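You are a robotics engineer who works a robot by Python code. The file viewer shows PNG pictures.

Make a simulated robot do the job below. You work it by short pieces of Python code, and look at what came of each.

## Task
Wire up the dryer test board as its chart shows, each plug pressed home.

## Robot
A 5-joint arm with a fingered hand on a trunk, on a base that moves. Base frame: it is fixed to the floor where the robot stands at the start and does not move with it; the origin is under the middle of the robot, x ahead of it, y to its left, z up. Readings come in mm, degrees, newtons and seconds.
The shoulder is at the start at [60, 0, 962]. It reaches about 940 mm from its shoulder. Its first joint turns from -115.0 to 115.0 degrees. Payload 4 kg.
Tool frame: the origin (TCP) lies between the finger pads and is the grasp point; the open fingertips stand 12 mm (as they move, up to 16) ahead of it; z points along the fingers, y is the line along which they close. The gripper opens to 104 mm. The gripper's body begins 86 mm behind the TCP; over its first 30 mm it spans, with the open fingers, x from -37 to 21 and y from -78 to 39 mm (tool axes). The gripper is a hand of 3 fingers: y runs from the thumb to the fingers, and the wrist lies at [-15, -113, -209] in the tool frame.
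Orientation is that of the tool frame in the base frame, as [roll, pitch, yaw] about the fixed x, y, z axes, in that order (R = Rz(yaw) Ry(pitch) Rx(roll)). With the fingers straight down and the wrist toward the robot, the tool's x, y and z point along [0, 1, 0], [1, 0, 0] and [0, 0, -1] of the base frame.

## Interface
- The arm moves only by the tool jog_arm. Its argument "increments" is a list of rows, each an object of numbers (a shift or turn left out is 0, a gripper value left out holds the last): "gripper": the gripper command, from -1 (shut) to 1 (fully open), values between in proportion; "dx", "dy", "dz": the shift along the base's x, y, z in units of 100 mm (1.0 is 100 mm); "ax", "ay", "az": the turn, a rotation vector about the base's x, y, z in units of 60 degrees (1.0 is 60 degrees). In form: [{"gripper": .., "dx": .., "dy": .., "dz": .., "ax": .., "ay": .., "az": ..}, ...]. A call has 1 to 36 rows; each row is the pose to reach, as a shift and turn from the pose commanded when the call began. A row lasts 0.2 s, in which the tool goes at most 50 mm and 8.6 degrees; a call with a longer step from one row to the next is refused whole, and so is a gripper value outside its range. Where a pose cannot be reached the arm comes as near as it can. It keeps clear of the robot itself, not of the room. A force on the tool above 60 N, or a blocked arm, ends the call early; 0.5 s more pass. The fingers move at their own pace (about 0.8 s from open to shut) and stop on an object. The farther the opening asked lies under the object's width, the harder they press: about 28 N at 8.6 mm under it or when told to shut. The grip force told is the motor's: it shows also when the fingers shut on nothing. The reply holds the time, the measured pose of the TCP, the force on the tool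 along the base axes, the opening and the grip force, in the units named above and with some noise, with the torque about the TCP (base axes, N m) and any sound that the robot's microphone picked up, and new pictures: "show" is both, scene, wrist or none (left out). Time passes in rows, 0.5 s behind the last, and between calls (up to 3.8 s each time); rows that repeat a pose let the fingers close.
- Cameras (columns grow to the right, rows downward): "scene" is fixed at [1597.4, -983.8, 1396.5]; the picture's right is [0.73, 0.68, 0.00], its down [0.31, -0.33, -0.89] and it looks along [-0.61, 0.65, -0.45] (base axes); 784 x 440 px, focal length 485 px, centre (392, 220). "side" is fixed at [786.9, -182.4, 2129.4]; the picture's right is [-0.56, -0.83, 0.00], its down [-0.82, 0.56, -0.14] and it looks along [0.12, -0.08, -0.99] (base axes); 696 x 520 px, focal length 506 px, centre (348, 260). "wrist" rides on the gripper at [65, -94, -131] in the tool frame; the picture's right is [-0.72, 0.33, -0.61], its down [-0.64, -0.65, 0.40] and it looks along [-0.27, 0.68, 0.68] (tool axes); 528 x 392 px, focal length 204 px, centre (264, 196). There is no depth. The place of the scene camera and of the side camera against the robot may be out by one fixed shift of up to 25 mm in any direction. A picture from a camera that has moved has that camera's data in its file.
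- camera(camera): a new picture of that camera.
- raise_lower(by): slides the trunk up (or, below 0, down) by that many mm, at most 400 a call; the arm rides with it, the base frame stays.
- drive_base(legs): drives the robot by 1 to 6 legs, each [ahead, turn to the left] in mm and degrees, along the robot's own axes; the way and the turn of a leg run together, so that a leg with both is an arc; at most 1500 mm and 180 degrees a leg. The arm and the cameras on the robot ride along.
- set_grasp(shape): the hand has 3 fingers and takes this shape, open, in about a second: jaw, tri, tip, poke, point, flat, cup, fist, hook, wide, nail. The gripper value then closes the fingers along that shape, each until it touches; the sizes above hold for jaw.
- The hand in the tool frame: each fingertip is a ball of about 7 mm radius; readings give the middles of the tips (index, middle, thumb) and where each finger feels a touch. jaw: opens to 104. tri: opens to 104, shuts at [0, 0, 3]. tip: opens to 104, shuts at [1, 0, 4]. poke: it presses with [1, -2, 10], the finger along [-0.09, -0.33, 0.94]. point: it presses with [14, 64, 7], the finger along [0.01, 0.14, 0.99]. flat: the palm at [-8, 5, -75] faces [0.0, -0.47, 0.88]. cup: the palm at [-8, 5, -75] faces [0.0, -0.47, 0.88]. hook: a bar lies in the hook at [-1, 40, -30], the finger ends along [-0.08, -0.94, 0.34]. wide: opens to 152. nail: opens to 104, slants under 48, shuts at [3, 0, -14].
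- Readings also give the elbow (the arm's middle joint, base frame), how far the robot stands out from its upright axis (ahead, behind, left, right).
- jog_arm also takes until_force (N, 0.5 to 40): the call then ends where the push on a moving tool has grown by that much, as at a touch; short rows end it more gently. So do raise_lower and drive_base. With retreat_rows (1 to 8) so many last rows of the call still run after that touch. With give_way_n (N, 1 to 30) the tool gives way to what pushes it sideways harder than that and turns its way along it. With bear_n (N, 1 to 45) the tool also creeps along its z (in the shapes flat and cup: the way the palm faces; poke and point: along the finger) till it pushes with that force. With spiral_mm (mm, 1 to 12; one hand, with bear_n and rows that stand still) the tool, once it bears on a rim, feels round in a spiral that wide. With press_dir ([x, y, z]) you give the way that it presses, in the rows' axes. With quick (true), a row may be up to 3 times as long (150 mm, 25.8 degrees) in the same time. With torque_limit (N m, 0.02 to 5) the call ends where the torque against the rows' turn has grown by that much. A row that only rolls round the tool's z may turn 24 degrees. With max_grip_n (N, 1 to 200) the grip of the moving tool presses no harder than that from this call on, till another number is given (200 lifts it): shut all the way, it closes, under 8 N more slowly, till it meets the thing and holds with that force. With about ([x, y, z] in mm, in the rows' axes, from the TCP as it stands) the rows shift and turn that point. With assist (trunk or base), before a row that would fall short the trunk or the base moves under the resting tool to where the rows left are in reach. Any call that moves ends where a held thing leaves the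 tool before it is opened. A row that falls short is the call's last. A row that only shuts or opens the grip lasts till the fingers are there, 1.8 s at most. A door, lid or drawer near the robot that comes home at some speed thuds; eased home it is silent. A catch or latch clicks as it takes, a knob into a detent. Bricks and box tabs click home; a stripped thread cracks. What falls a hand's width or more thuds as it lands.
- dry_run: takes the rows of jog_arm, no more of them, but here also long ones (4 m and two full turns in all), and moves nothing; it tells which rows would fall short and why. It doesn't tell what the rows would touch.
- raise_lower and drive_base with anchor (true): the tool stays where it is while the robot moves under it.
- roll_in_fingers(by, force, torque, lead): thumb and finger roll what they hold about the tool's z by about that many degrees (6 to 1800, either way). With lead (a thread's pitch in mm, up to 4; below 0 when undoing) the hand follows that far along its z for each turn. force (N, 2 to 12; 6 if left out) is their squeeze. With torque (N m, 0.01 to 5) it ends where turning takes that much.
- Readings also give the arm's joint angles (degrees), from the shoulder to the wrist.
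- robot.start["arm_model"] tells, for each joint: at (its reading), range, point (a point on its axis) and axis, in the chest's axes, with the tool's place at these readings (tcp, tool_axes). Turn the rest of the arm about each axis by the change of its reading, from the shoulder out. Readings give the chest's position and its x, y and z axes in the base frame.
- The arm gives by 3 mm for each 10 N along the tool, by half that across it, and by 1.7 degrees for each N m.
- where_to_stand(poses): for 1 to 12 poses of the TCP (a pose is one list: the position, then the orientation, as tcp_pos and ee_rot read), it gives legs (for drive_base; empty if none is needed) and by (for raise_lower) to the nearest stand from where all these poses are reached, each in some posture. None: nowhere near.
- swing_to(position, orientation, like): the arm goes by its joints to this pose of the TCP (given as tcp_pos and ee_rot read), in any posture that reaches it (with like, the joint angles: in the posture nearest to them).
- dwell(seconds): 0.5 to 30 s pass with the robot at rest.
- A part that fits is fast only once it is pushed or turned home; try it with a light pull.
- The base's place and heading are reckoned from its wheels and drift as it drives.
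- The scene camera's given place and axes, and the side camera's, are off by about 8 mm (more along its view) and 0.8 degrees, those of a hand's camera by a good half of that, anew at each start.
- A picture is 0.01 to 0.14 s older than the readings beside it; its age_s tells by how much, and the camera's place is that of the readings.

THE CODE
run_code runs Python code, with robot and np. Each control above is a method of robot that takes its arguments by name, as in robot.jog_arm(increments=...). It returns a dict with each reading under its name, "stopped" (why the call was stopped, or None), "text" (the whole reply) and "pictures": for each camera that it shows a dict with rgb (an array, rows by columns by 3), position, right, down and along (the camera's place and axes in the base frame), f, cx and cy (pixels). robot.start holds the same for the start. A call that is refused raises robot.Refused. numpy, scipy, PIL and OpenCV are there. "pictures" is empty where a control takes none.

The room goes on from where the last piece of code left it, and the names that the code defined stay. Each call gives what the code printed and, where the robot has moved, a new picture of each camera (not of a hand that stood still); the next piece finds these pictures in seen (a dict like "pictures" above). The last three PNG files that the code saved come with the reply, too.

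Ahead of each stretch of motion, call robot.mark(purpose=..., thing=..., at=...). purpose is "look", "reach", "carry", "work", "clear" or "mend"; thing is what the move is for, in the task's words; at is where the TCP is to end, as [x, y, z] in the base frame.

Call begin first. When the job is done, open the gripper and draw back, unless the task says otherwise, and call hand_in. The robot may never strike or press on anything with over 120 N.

Request:
begin()

```text
The code runs in /workdir/runs/start0.
time: 0.0
tcp_pos: [517.1, 16.7, 1206.6]
ee_rot: [180.0, -0.2, 90.1]
wrist_force: [-0.5, 0.0, -0.3]
moment: [0.02, -0.05, -0.02]
grip_width: 103.6
finger_force: 0.1
shape: jaw
fingertips: [[6.8, 58.1, 2.5], [-10.2, 59.1, 4.4], [0.6, -58.7, 2.3]]
joint angles: [-0.2, -5.6, 0.0, 83.4, 0.0, 65.3, 0.2]
elbow: [64.2, -0.0, 1302.9]
trunk travel left (down, up): [-475.0, 515.0]
robot x, y, heading: [4.7, 2.6, 0.1]
stands out: [592.0, 286.0, 326.0, 326.0]
chest position: [-0.8, 0.7, 962.0]
chest axes: [[1.0, 0.0, 0.0], [0.0, 1.0, -0.0001], [0.0, 0.0001, 1.0]]
at 0 s; pictures: scene, wrist, side
```

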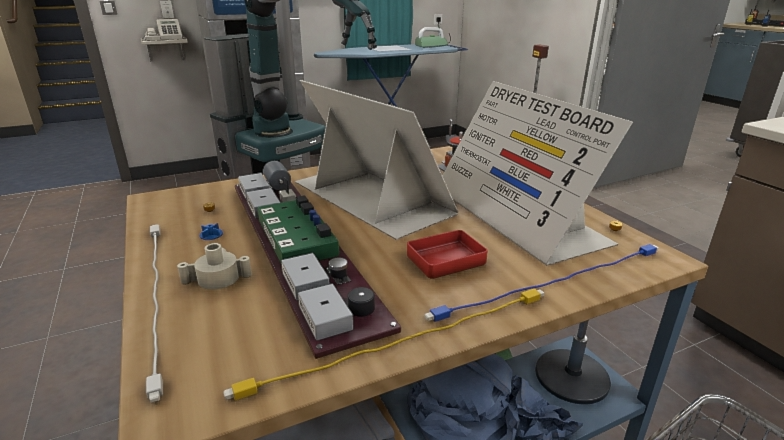

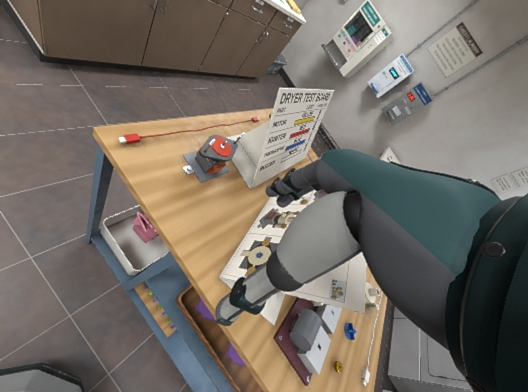

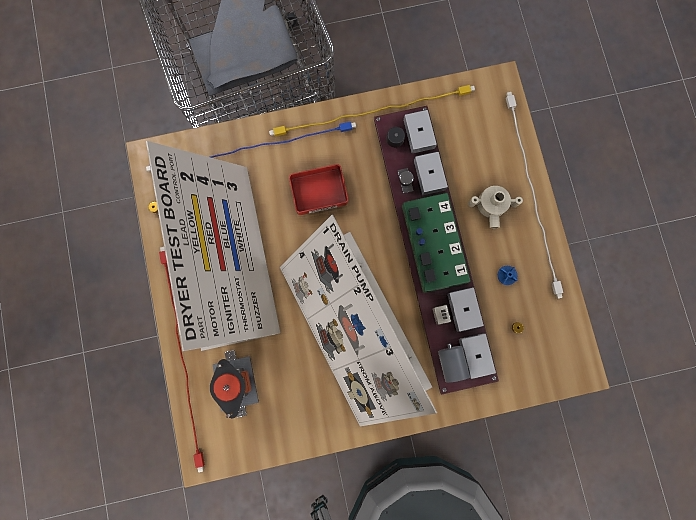

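```python
import numpy as np, cv2, json
from PIL import Image
print(robot.start.keys())
for k,v in robot.start.items():
    if k not in ('pictures',): print(k, v)
P0=robot.start['pictures']
for k,p in P0.items():
    print(k,{a:b for a,b in p.items() if a!='rgb'})
def up(img,box,s,name):
    x0,y0,x1,y1=box
    im=Image.fromarray(img[y0:y1,x0:x1]).resize(((x1-x0)*s,(y1-y0)*s),Image.BICUBIC); im.save(name)
up(P0['side']['rgb'],(350,60,620,410),4,'a.png')
up(P0['scene']['rgb'],(120,150,460,420),4,'b.png')
up(P0['scene']['rgb'],(400,60,720,340),4,'c.png')
```

```text
dict_keys(['stopped', 'text', 'time', 'tcp_pos', 'ee_rot', 'wrist_force', 'moment', 'grip_width', 'finger_force', 'shape', 'fingertips', 'joint angles', 'elbow', 'trunk travel left (down, up)', 'robot x, y, heading', 'stands out', 'chest position', 'chest axes', 'pictures', 'arm_model'])
stopped None
text time: 0.0
tcp_pos: [517.1, 16.7, 1206.6]
ee_rot: [180.0, -0.2, 90.1]
wrist_force: [-0.5, 0.0, -0.3]
moment: [0.02, -0.05, -0.02]
grip_width: 103.6
finger_force: 0.1
shape: jaw
fingertips: [[6.8, 58.1, 2.5], [-10.2, 59.1, 4.4], [0.6, -58.7, 2.3]]
joint angles: [-0.2, -5.6, 0.0, 83.4, 0.0, 65.3, 0.2]
elbow: [64.2, -0.0, 1302.9]
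trunk travel left (down, up): [-475.0, 515.0]
robot x, y, heading: [4.7, 2.6, 0.1]
stands out: [592.0, 286.0, 326.0, 326.0]
chest position: [-0.8, 0.7, 962.0]
chest axes: [[1.0, 0.0, 0.0], [0.0, 1.0, -0.0001], [0.0, 0.0001, 1.0]]
time 0.0
tcp_pos [517.1, 16.7, 1206.6]
ee_rot [180.0, -0.2, 90.1]
wrist_force [-0.5, 0.0, -0.3]
moment [0.02, -0.05, -0.02]
grip_width 103.6
finger_force 0.1
shape jaw
fingertips [[6.8, 58.1, 2.5], [-10.2, 59.1, 4.4], [0.6, -58.7, 2.3]]
joint angles [-0.2, -5.6, 0.0, 83.4, 0.0, 65.3, 0.2]
elbow [64.2, -0.0, 1302.9]
trunk travel left (down, up) [-475.0, 515.0]
robot x, y, heading [4.7, 2.6, 0.1]
stands out [592.0, 286.0, 326.0, 326.0]
chest position [-0.8, 0.7, 962.0]
chest axes [[1.0, 0.0, 0.0], [0.0, 1.0, -0.0001], [0.0, 0.0001, 1.0]]
arm_model {'at': [-0.24, -5.64, 0.0, 83.36, 0.0, 65.26, 0.18], 'range': [[-112.0, 112.0], [-18.0, 155.0], [0.0, 0.0], [2.0, 147.0], [0.0, 0.0], [-115.0, 115.0], [-172.0, 172.0]], 'point': [[60.0, -0.1, -99.9], [60.0, -0.1, 0.1], [50.0, -0.1, 101.4], [63.8, -0.1, 341.5], [166.8, 0.3, 402.1], [402.4, 1.3, 453.4], [444.6, 1.5, 397.5]], 'axis': [[0.0, 0.0001, -1.0], [-0.0041, 1.0, 0.0001], [0.0, 0.0, 0.0], [-0.0041, 1.0, 0.0001], [0.0, 0.0, 0.0], [-0.0041, 1.0, 0.0001], [0.6021, 0.0026, -0.7984]], 'slides': [False, False, False, False, False, False, False], 'tcp': [515.9, 17.0, 244.2], 'tool_axes': [[-0.0017, 1.0, 0.0019], [1.0, 0.0017, 0.0004], [0.0004, 0.0019, -1.0]]}
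scene {'position': array([1597.4, -983.8, 1396.5]), 'right': array([0.7296, 0.6839, 0.    ]), 'down': array([ 0.3088, -0.3295, -0.8922]), 'along': array([-0.6101,  0.651 , -0.4516]), 'f': 485.2, 'cx': 392.0, 'cy': 220.0, 'age_s': 0.042}
wrist {'position': array([ 421.3,   82.5, 1337.5]), 'right': array([ 0.3268, -0.7197,  0.6127]), 'down': array([-0.6509, -0.6413, -0.4062]), 'along': array([ 0.6852, -0.2661, -0.678 ]), 'f': 203.8, 'cx': 264.0, 'cy': 196.0, 'age_s': 0.04}
side {'position': array([ 786.9, -182.4, 2129.4]), 'right': array([-0.5638, -0.8259,  0.    ]), 'down': array([-0.8177,  0.5581, -0.1411]), 'along': array([ 0.1166, -0.0796, -0.99  ]), 'f': 506.5, 'cx': 348.0, 'cy': 260.0, 'age_s': 0.1}
at 0 s; pictures: a.png, b.png, c.png
```

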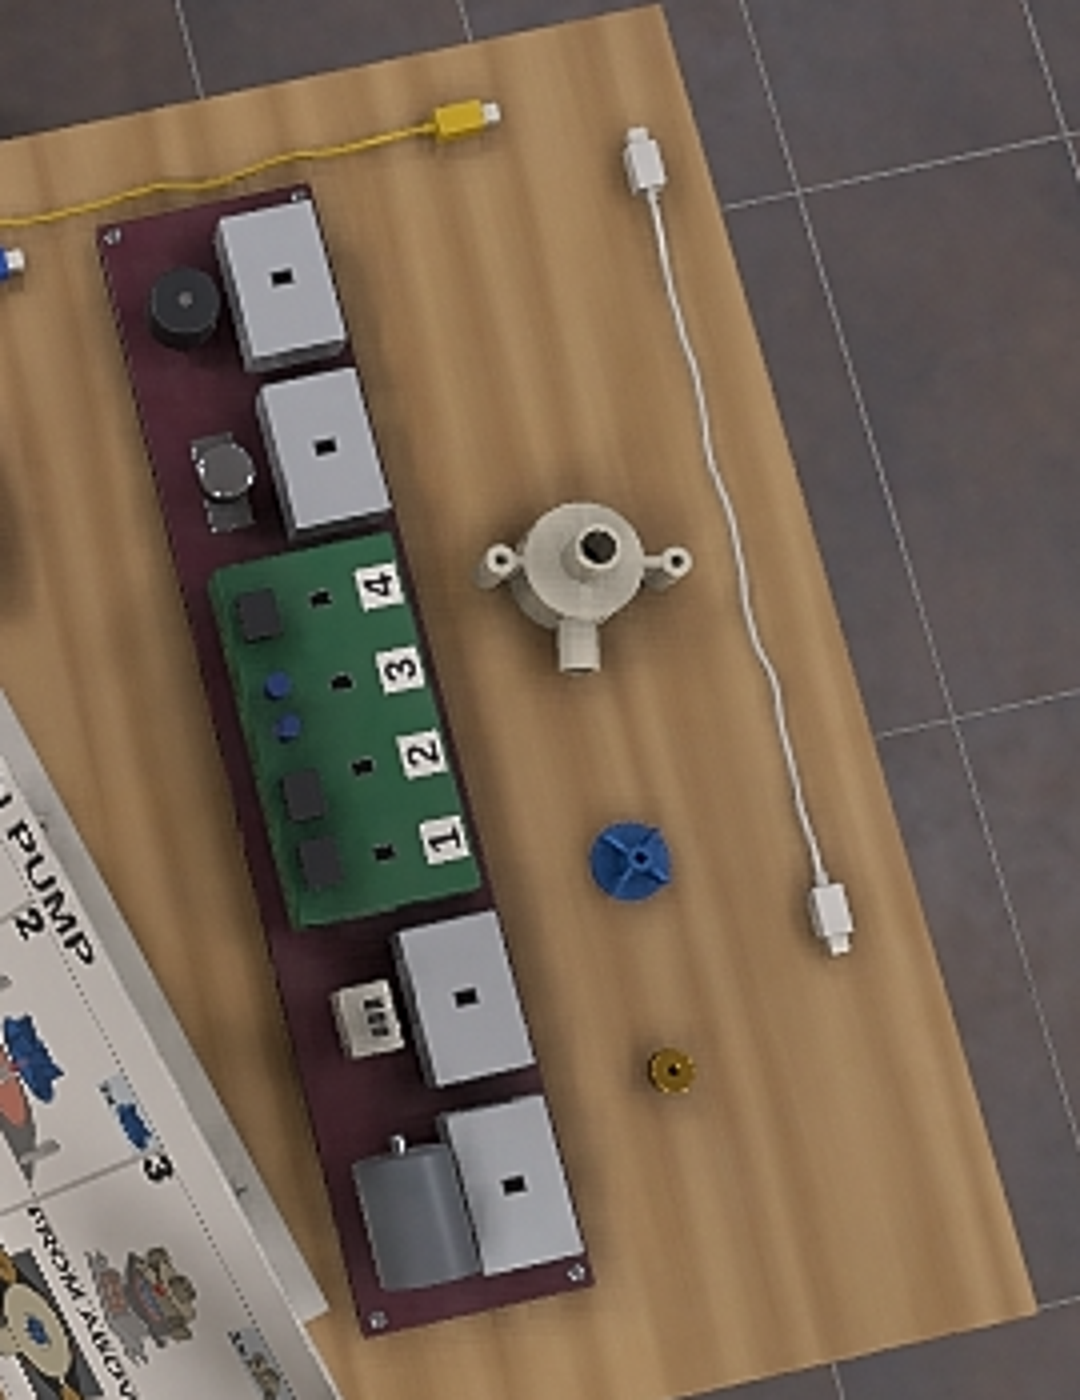

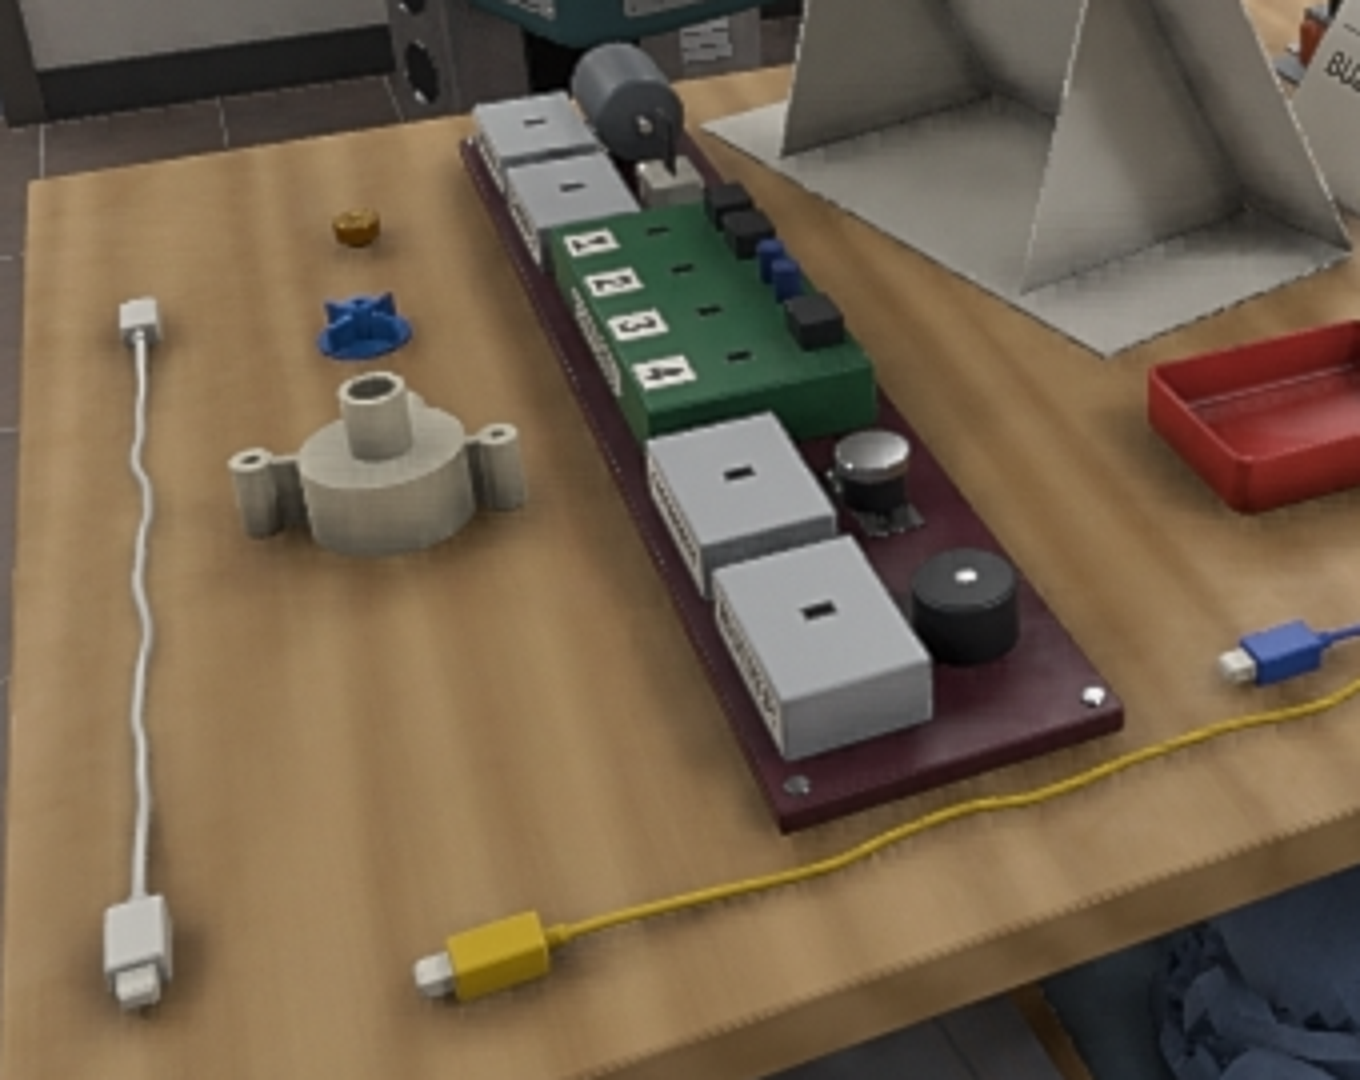

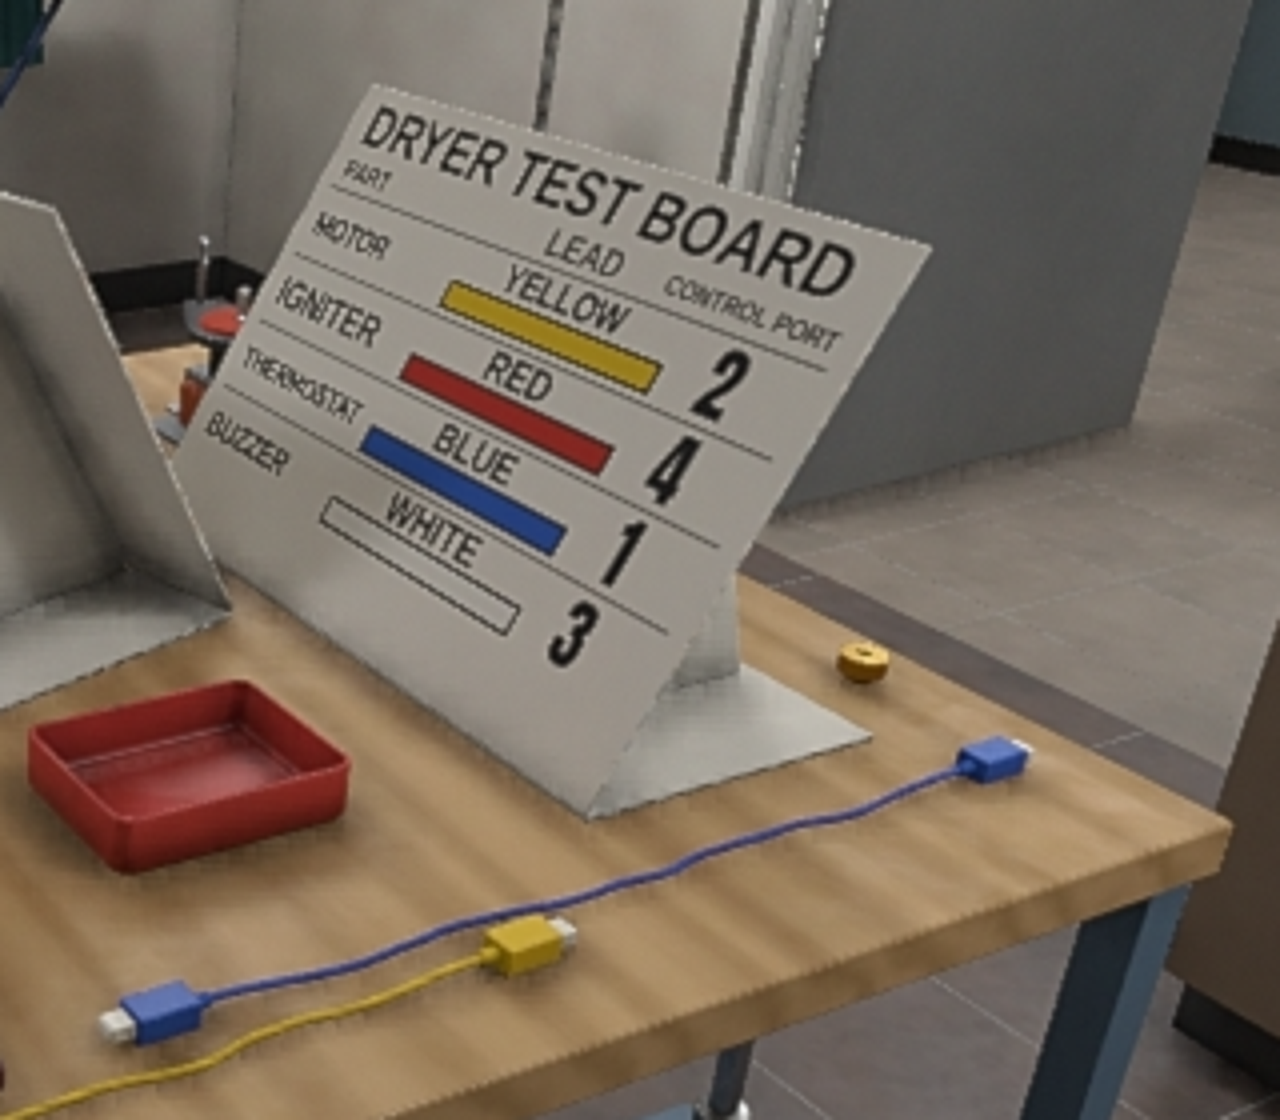

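```python
def ray(p,u,v):
    d=np.array(p['along'])+ (u-p['cx'])/p['f']*np.array(p['right'])+(v-p['cy'])/p['f']*np.array(p['down'])
    return np.array(p['position'],float), d/np.linalg.norm(d)
def proj(p,X):
    X=np.asarray(X,float); d=X-np.array(p['position'])
    z=d@np.array(p['along'])
    return np.stack([p['cx']+p['f']*(d@np.array(p['right']))/z, p['cy']+p['f']*(d@np.array(p['down']))/z],-1)
def onz(p,u,v,z):
    o,d=ray(p,u,v); return o+d*(z-o[2])/d[2]
def tri(*obs):
    A=np.zeros((3,3));b=np.zeros(3);R=[]
    for p,u,v in obs:
        o,d=ray(p,u,v);M=np.eye(3)-np.outer(d,d);A+=M;b+=M@o;R.append((o,M))
    X=np.linalg.solve(A,b); return X,[round(float(np.linalg.norm(M@(X-o))),1) for o,M in R]
np.set_printoptions(precision=1,suppress=True)
def avg(cam,n=8):
    ims=[];p=None
    for i in range(n):
        r=robot.camera(camera=cam); p=r['pictures'][cam]; ims.append(p['rgb'].astype(float))
    q=dict(p); q['rgb']=np.clip(np.mean(ims,0),0,255).astype(np.uint8); return q
SC=avg('scene'); SD=avg('side')
a=lambda x,y:(350+x/4,60+y/4)
b=lambda x,y:(120+x/4,150+y/4)
pairs={'buzz':(a(282,276),b(819,610)),'thermo':(a(325,446),b(739,473)),'p4':(a(321,597),b(739,356)),'p3':(a(342,681),b(708,310)),'p2':(a(363,766),b(682,269)),'p1':(a(384,852),b(657,231)),'ign':(a(466,996),b(571,187)),'motor':(a(514,1185),b(535,122)),
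'yplug':(a(460,118),b(497,948)),'wplugA':(a(644,163),b(138,932)),'wplugB':(a(831,910),b(139,312)),'corner_near_white':(a(1037,1310),b(30,182)),'corner_far':((126.5,143),(707.5,266)),'screw':(a(112,236),b(1094,696)),'screw2':(a(299,195),b(797,786))}
for k,(s,c) in pairs.items():
    print(k,*tri((SD,*s),(SC,*c)))
up(SD['rgb'],(110,70,400,250),5,'a.png')
up(SD['rgb'],(120,220,320,500),5,'b.png')
up(P0['wrist']['rgb'],(80,80,400,392),4,'c.png')
```

```text
buzz [1097.1 -607.1  940.1] [2.6, 2.6]
thermo [ 994.  -566.2  939.2] [2.4, 2.4]
p4 [ 918.4 -507.5  945. ] [2.7, 2.7]
p3 [ 869.4 -488.3  944.9] [2.3, 2.3]
p2 [ 820.8 -468.7  944.2] [2.4, 2.4]
p1 [ 772.1 -449.3  943.6] [2.1, 2.1]
ign [ 675.9 -440.7  937.5] [1.8, 1.8]
motor [ 572.4 -399.1  936.9] [2.2, 2.2]
yplug [1127.5 -773.7  907.9] [2.9, 2.9]
wplugA [1035.8 -852.1  909.5] [2.2, 2.2]
wplugB [ 590.5 -659.5  909.2] [1.6, 1.6]
corner_near_white [ 330.2 -620.4  894.2] [1.8, 1.8]
corner_far [1498.3   14.2  894.3] [0.7, 0.7]
screw [1186.7 -545.   910.7] [1.9, 1.9]
screw2 [1142.4 -657.6  911.4] [2.6, 2.6]
at 0 s; pictures: a.png, b.png, c.png
```

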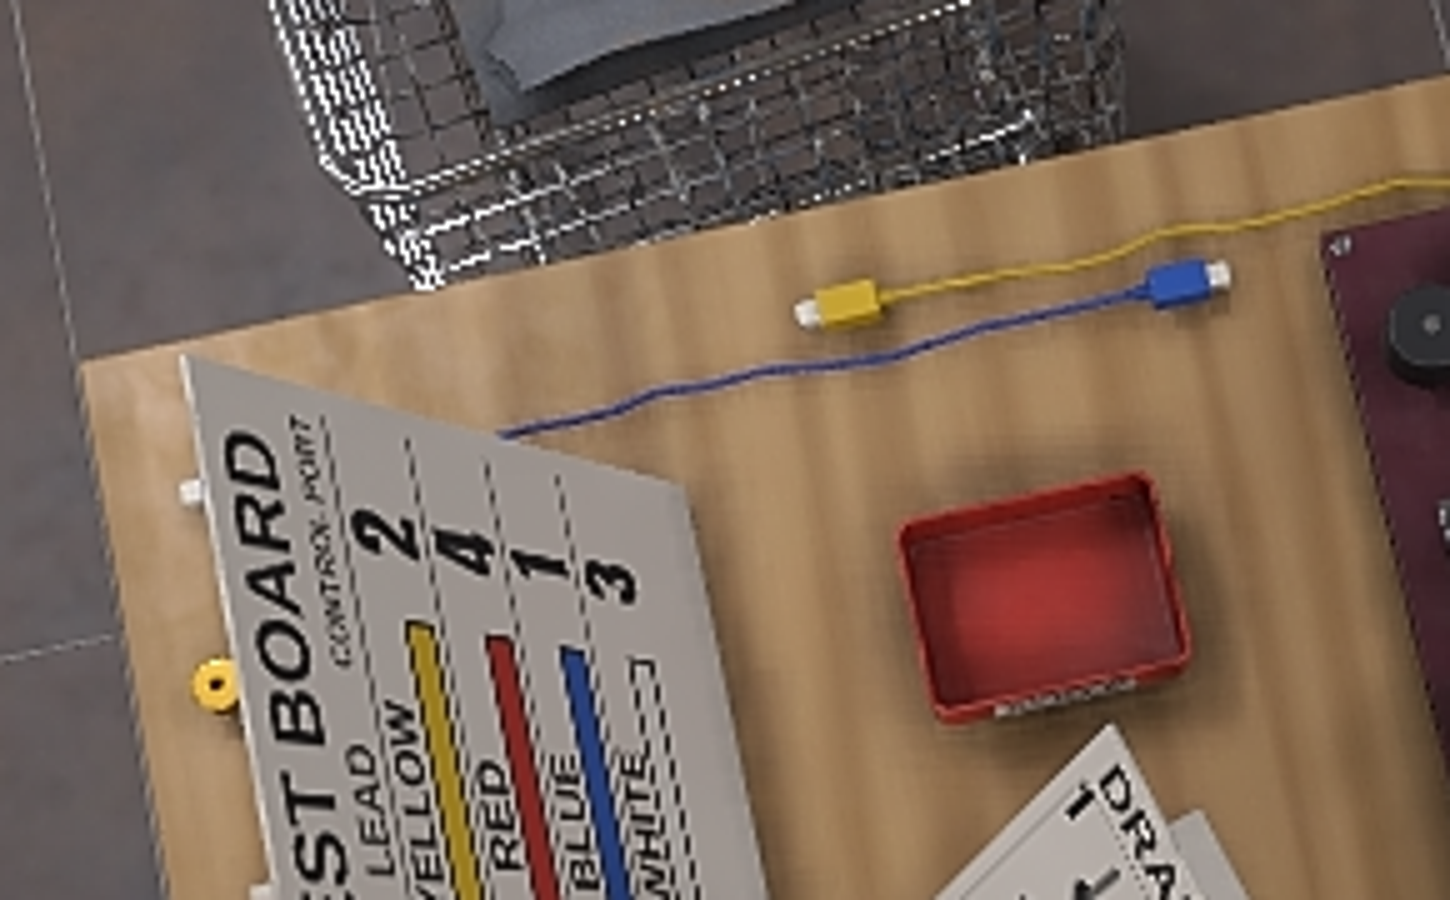

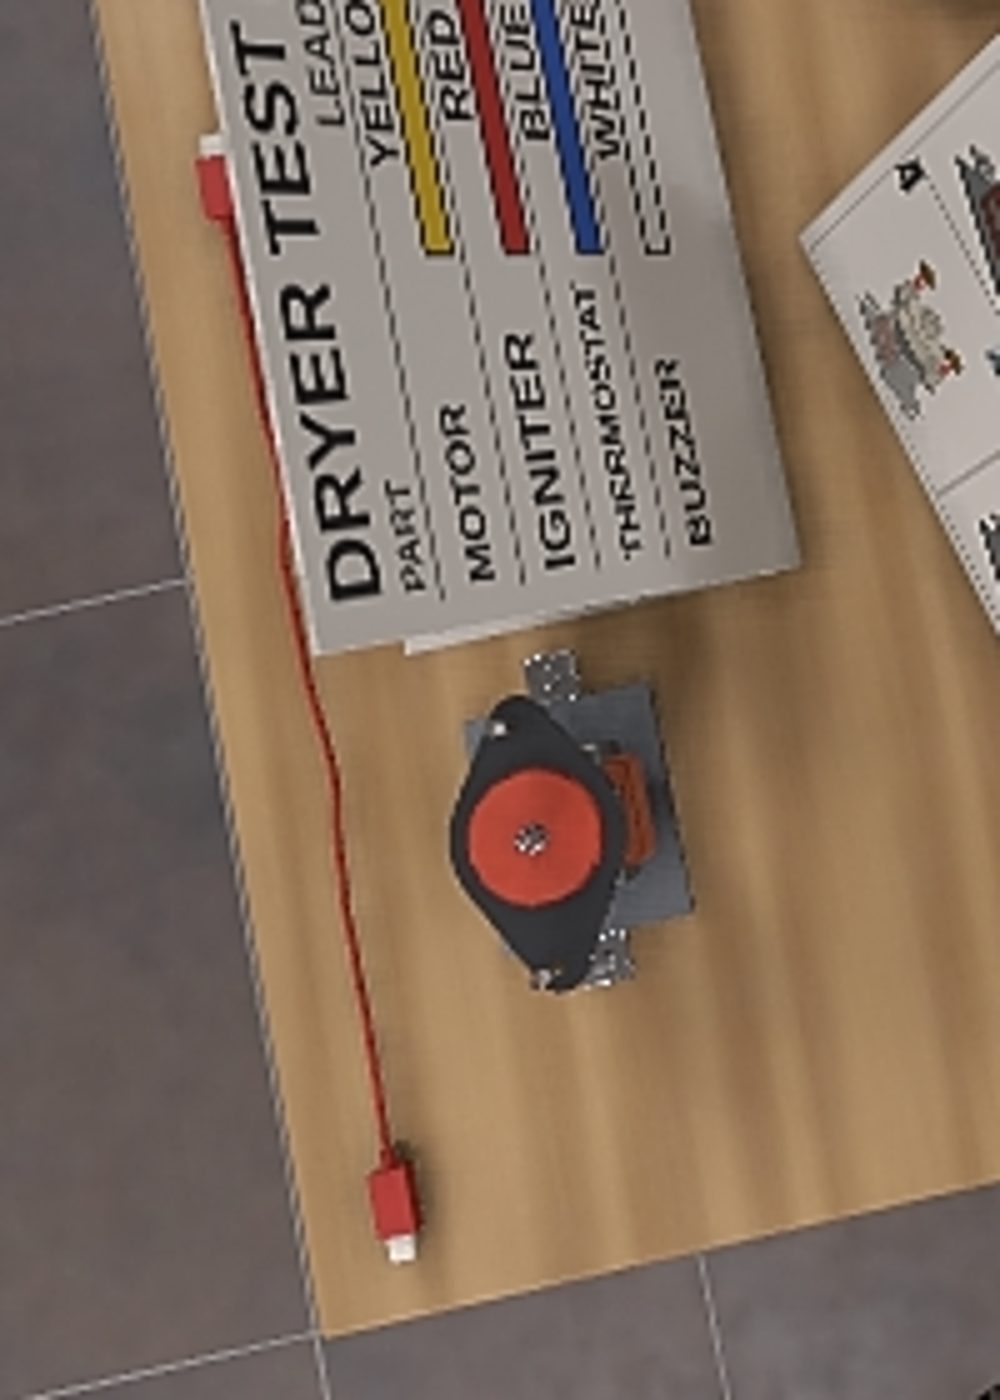

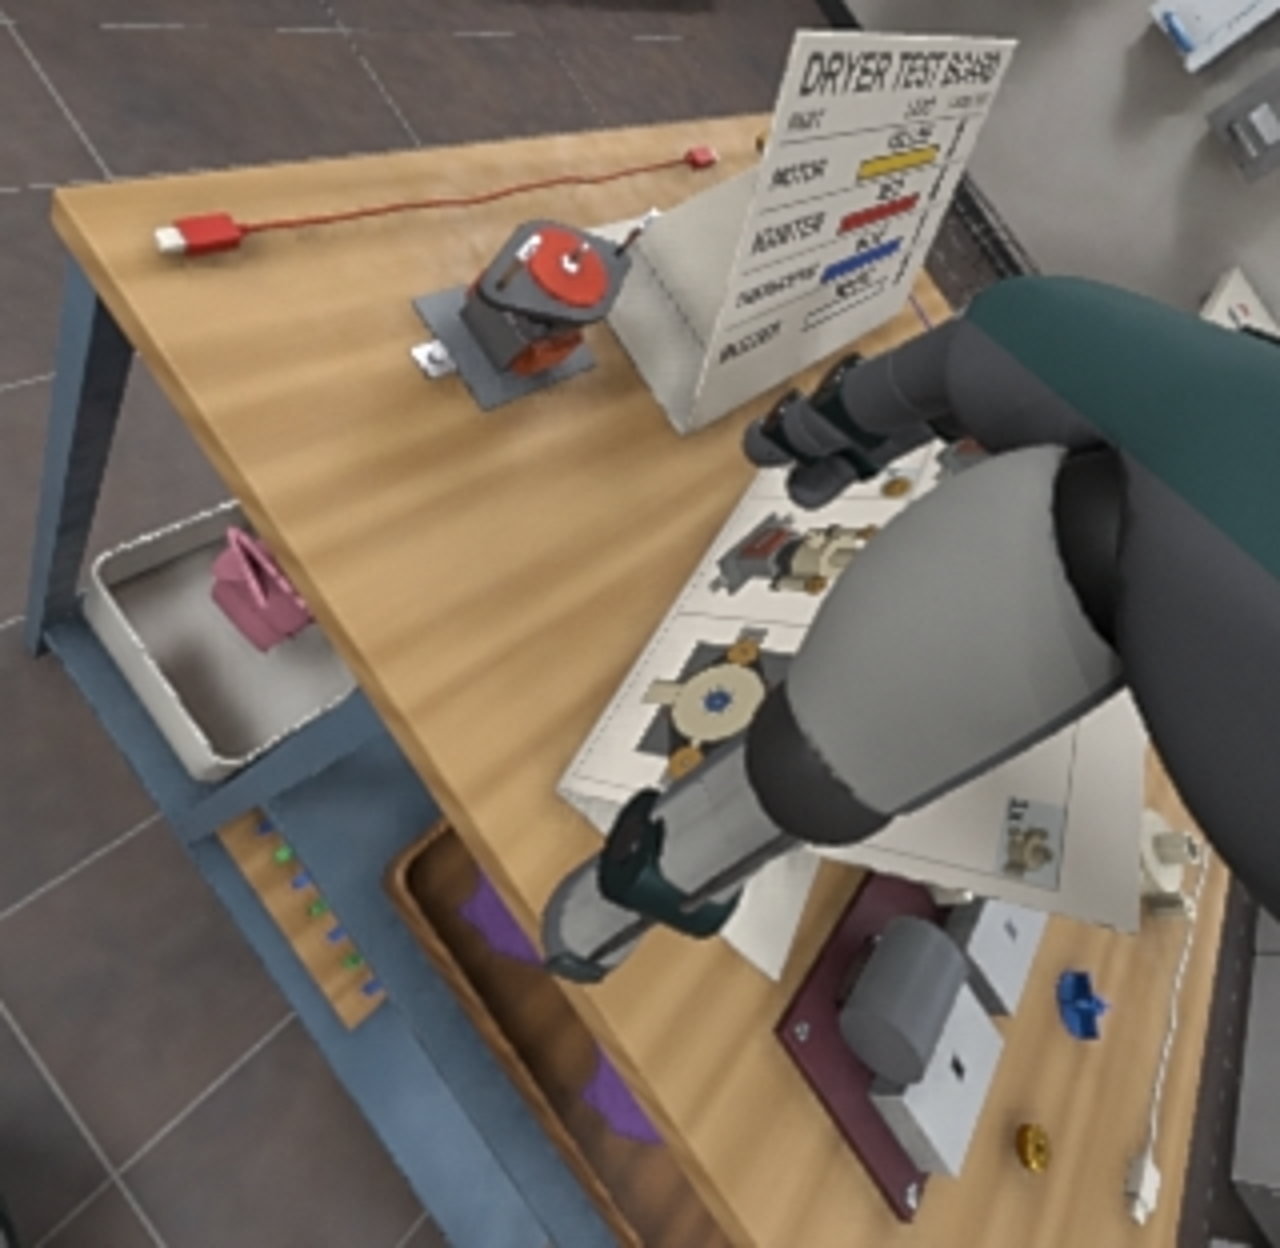

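```python
ZT=896
cs=[(126.5,143),(515,61.5),(609.3,387.5),(184.5,487.5)]
C=np.array([onz(SD,*c,ZT) for c in cs]);print(C)
for i in range(4):
    d=C[(i+1)%4]-C[i];print(np.linalg.norm(d),np.degrees(np.arctan2(d[1],d[0])))
TH=np.radians(-21.6);U=np.array([np.cos(TH),np.sin(TH),0]);V=np.array([-np.sin(TH),np.cos(TH),0]);Z=np.array([0,0,1.])
def uv(X): X=np.asarray(X,float); return np.array([X@U,X@V,X[2]])
def xy(u,v,z): return u*U+v*V+z*Z
print([uv(c) for c in C])
def ortho(p,z,u0,u1,v0,v1,s,name,grid=100):
    us=np.arange(u0,u1,1/s);vs=np.arange(v1,v0,-1/s)
    uu,vv=np.meshgrid(us,vs);X=uu[...,None]*U+vv[...,None]*V+z*Z
    q=proj(p,X).astype(np.float32)
    im=cv2.remap(p['rgb'],q[...,0]-0.5,q[...,1]-0.5,cv2.INTER_CUBIC)
    dz=(X-np.array(p['position']))@np.array(p['along']); im[dz<=0]=0
    if grid:
        for g in np.arange(np.ceil(u0/grid)*grid,u1,grid):
            x=int((g-u0)*s);cv2.line(im,(x,0),(x,8),(0,255,255),1);cv2.putText(im,str(int(g)),(x+2,20),0,0.4,(0,255,255),1)
            for h in np.arange(np.ceil(v0/grid)*grid,v1,grid):
                cv2.drawMarker(im,(x,int((v1-h)*s)),(0,255,255),cv2.MARKER_CROSS,5,1)
        for g in np.arange(np.ceil(v0/grid)*grid,v1,grid):
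            y=int((v1-g)*s);cv2.line(im,(0,y),(8,y),(0,255,255),1);cv2.putText(im,str(int(g)),(10,y+4),0,0.4,(0,255,255),1)
    if name: Image.fromarray(im).save(name)
    return im
ortho(SD,ZT,400,1550,-560,660,1,'a.png')
ortho(SD,0,-400,2400,-1500,1900,0.35,'b.png',200)
ortho(SC,0,-1500,3000,-1500,3000,0.28,'c.png',500)
```

```text
[[1498.1   14.3  896. ]
 [1118.3 -935.4  896. ]
 [ 329.8 -621.6  896. ]
 [ 706.5  330.1  896. ]]
1022.7667912228491 -111.795655034401
848.7122551415855 158.30256596193394
1023.5452410296386 68.40390324916385
852.2762302517642 -21.749760118336734
[array([1387.6,  564.7,  896. ]), array([1384.1, -458. ,  896. ]), array([ 535.4, -456.6,  896. ]), array([535.4, 567. , 896. ])]
at 0 s; pictures: a.png, b.png, c.png
```

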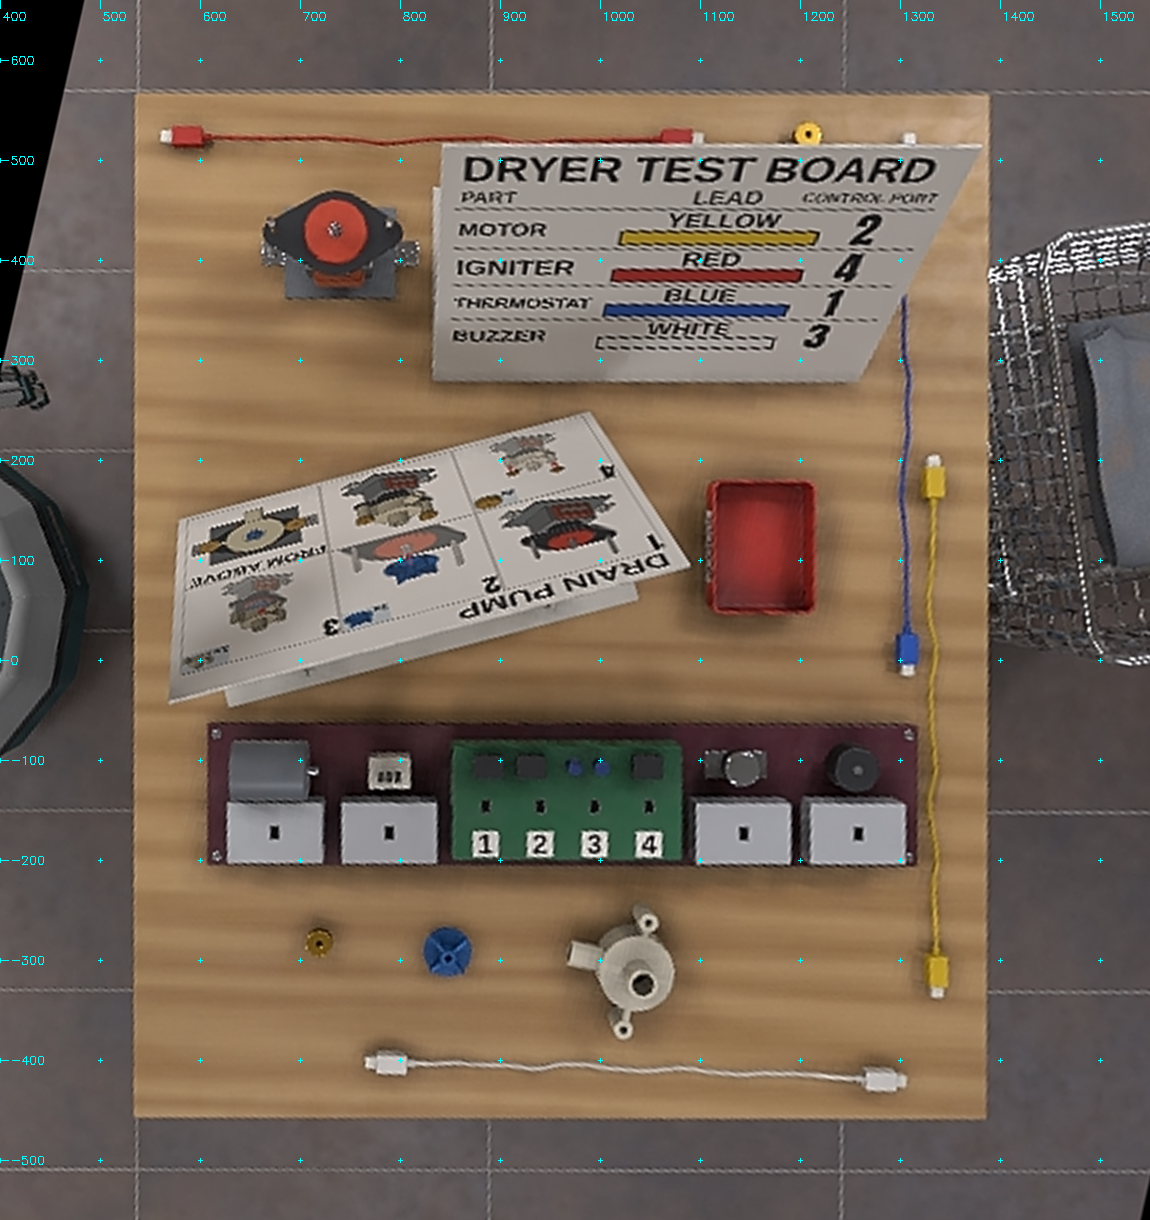

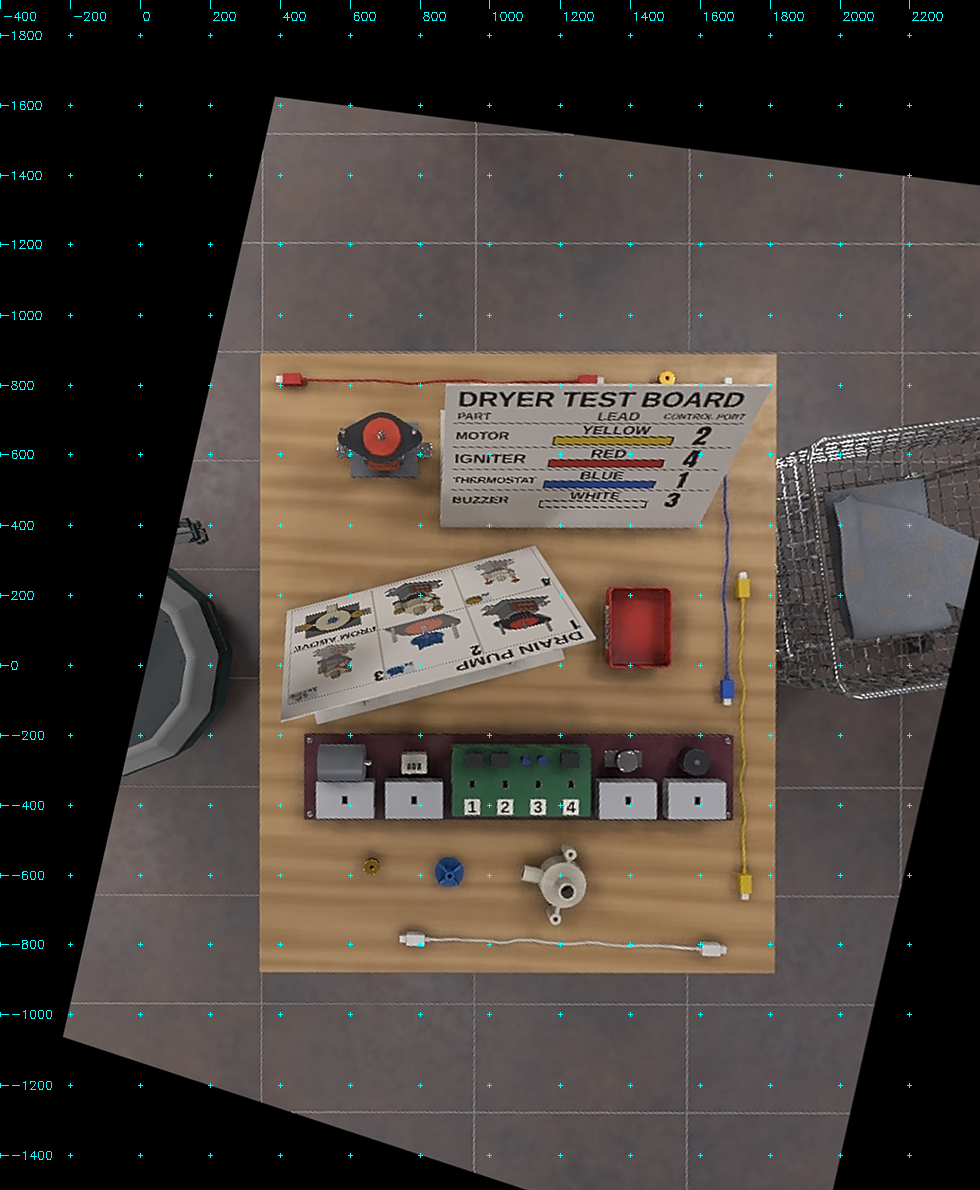

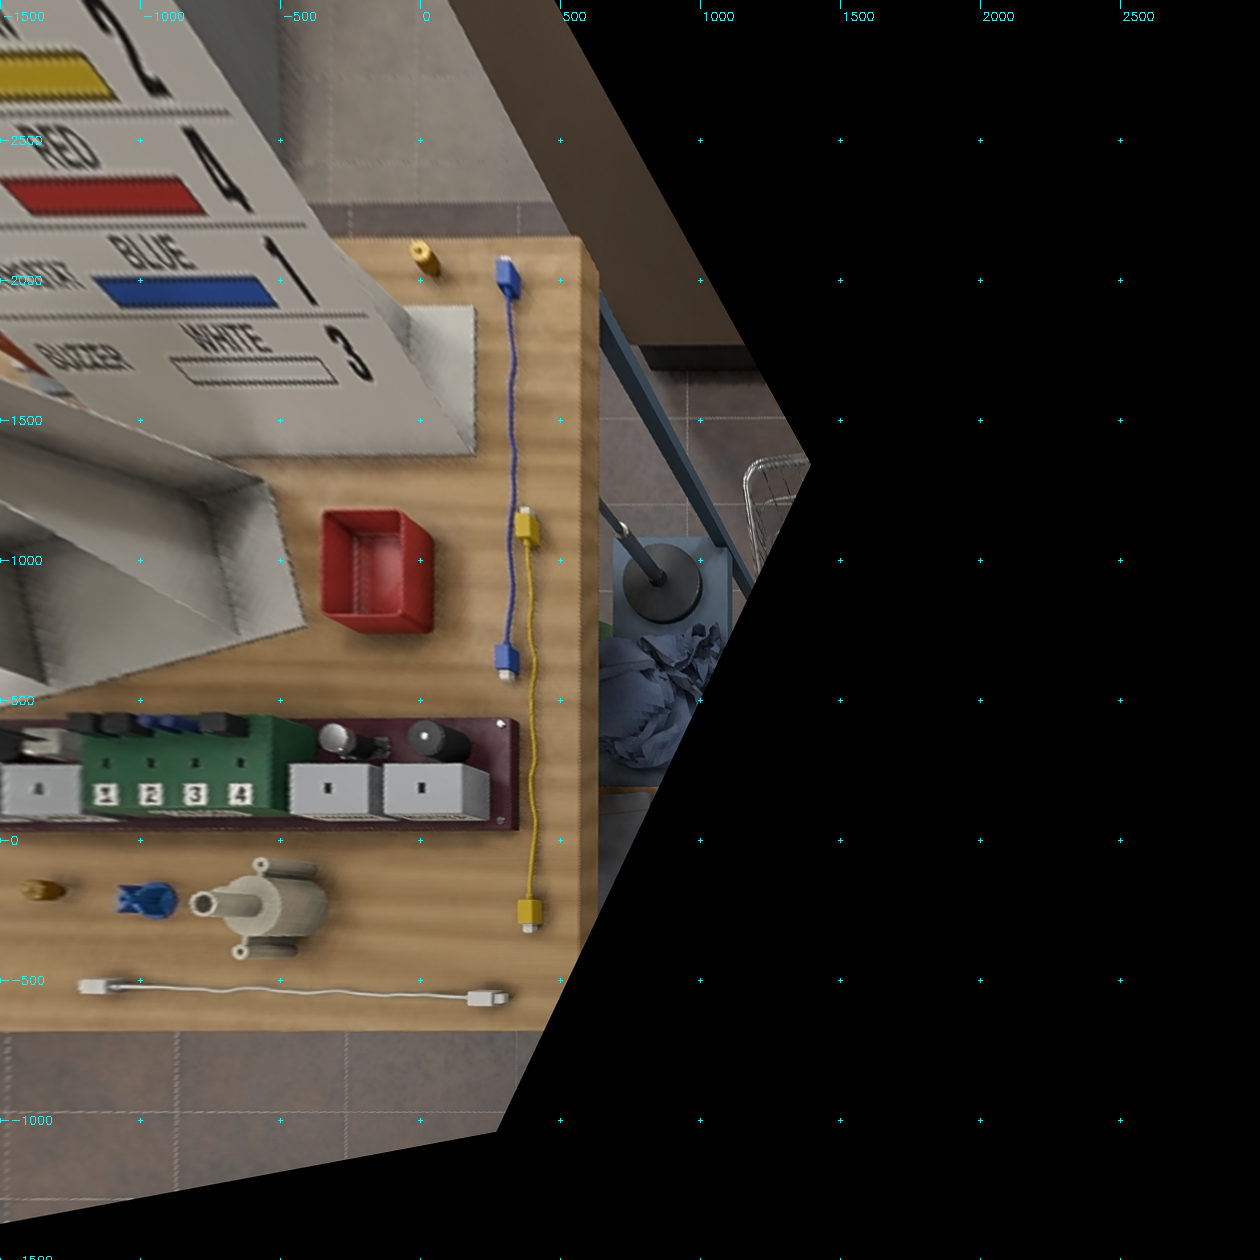

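```python
SC=avg('scene',16); SD=avg('side',16)
def crops(items,name,s=12,h=22,w=22,cols=4):
    T=[]
    for p,c in items:
        x,y=int(round(c[0])),int(round(c[1]))
        im=cv2.getRectSubPix(p['rgb'],(2*w,2*h),(x-0.5,y-0.5))
        T.append(cv2.resize(im,None,fx=s,fy=s,interpolation=cv2.INTER_CUBIC))
    while len(T)%cols: T.append(T[0]*0)
    Image.fromarray(np.vstack([np.hstack(T[i:i+cols]) for i in range(0,len(T),cols)])).save(name)
crops([(SC,c) for c in [(154,388),(155,232),(241,389),(532,297),(438,314),(648,250)]],'a.png',s=11,cols=3)
crops([(SD,c) for c in [(511,101),(558,289),(466,90),(279,131),(347,127),(199,461)]],'b.png',s=16,h=15,w=15,cols=3)
i1=ortho(SD,940,620,1300,-190,-110,2.2,None,0);i2=ortho(SC,940,620,1300,-190,-110,2.2,None,0)
Image.fromarray(np.vstack([i1,i2])).save('c.png')
```

```text
at 0 s; pictures: a.png, b.png, c.png
```

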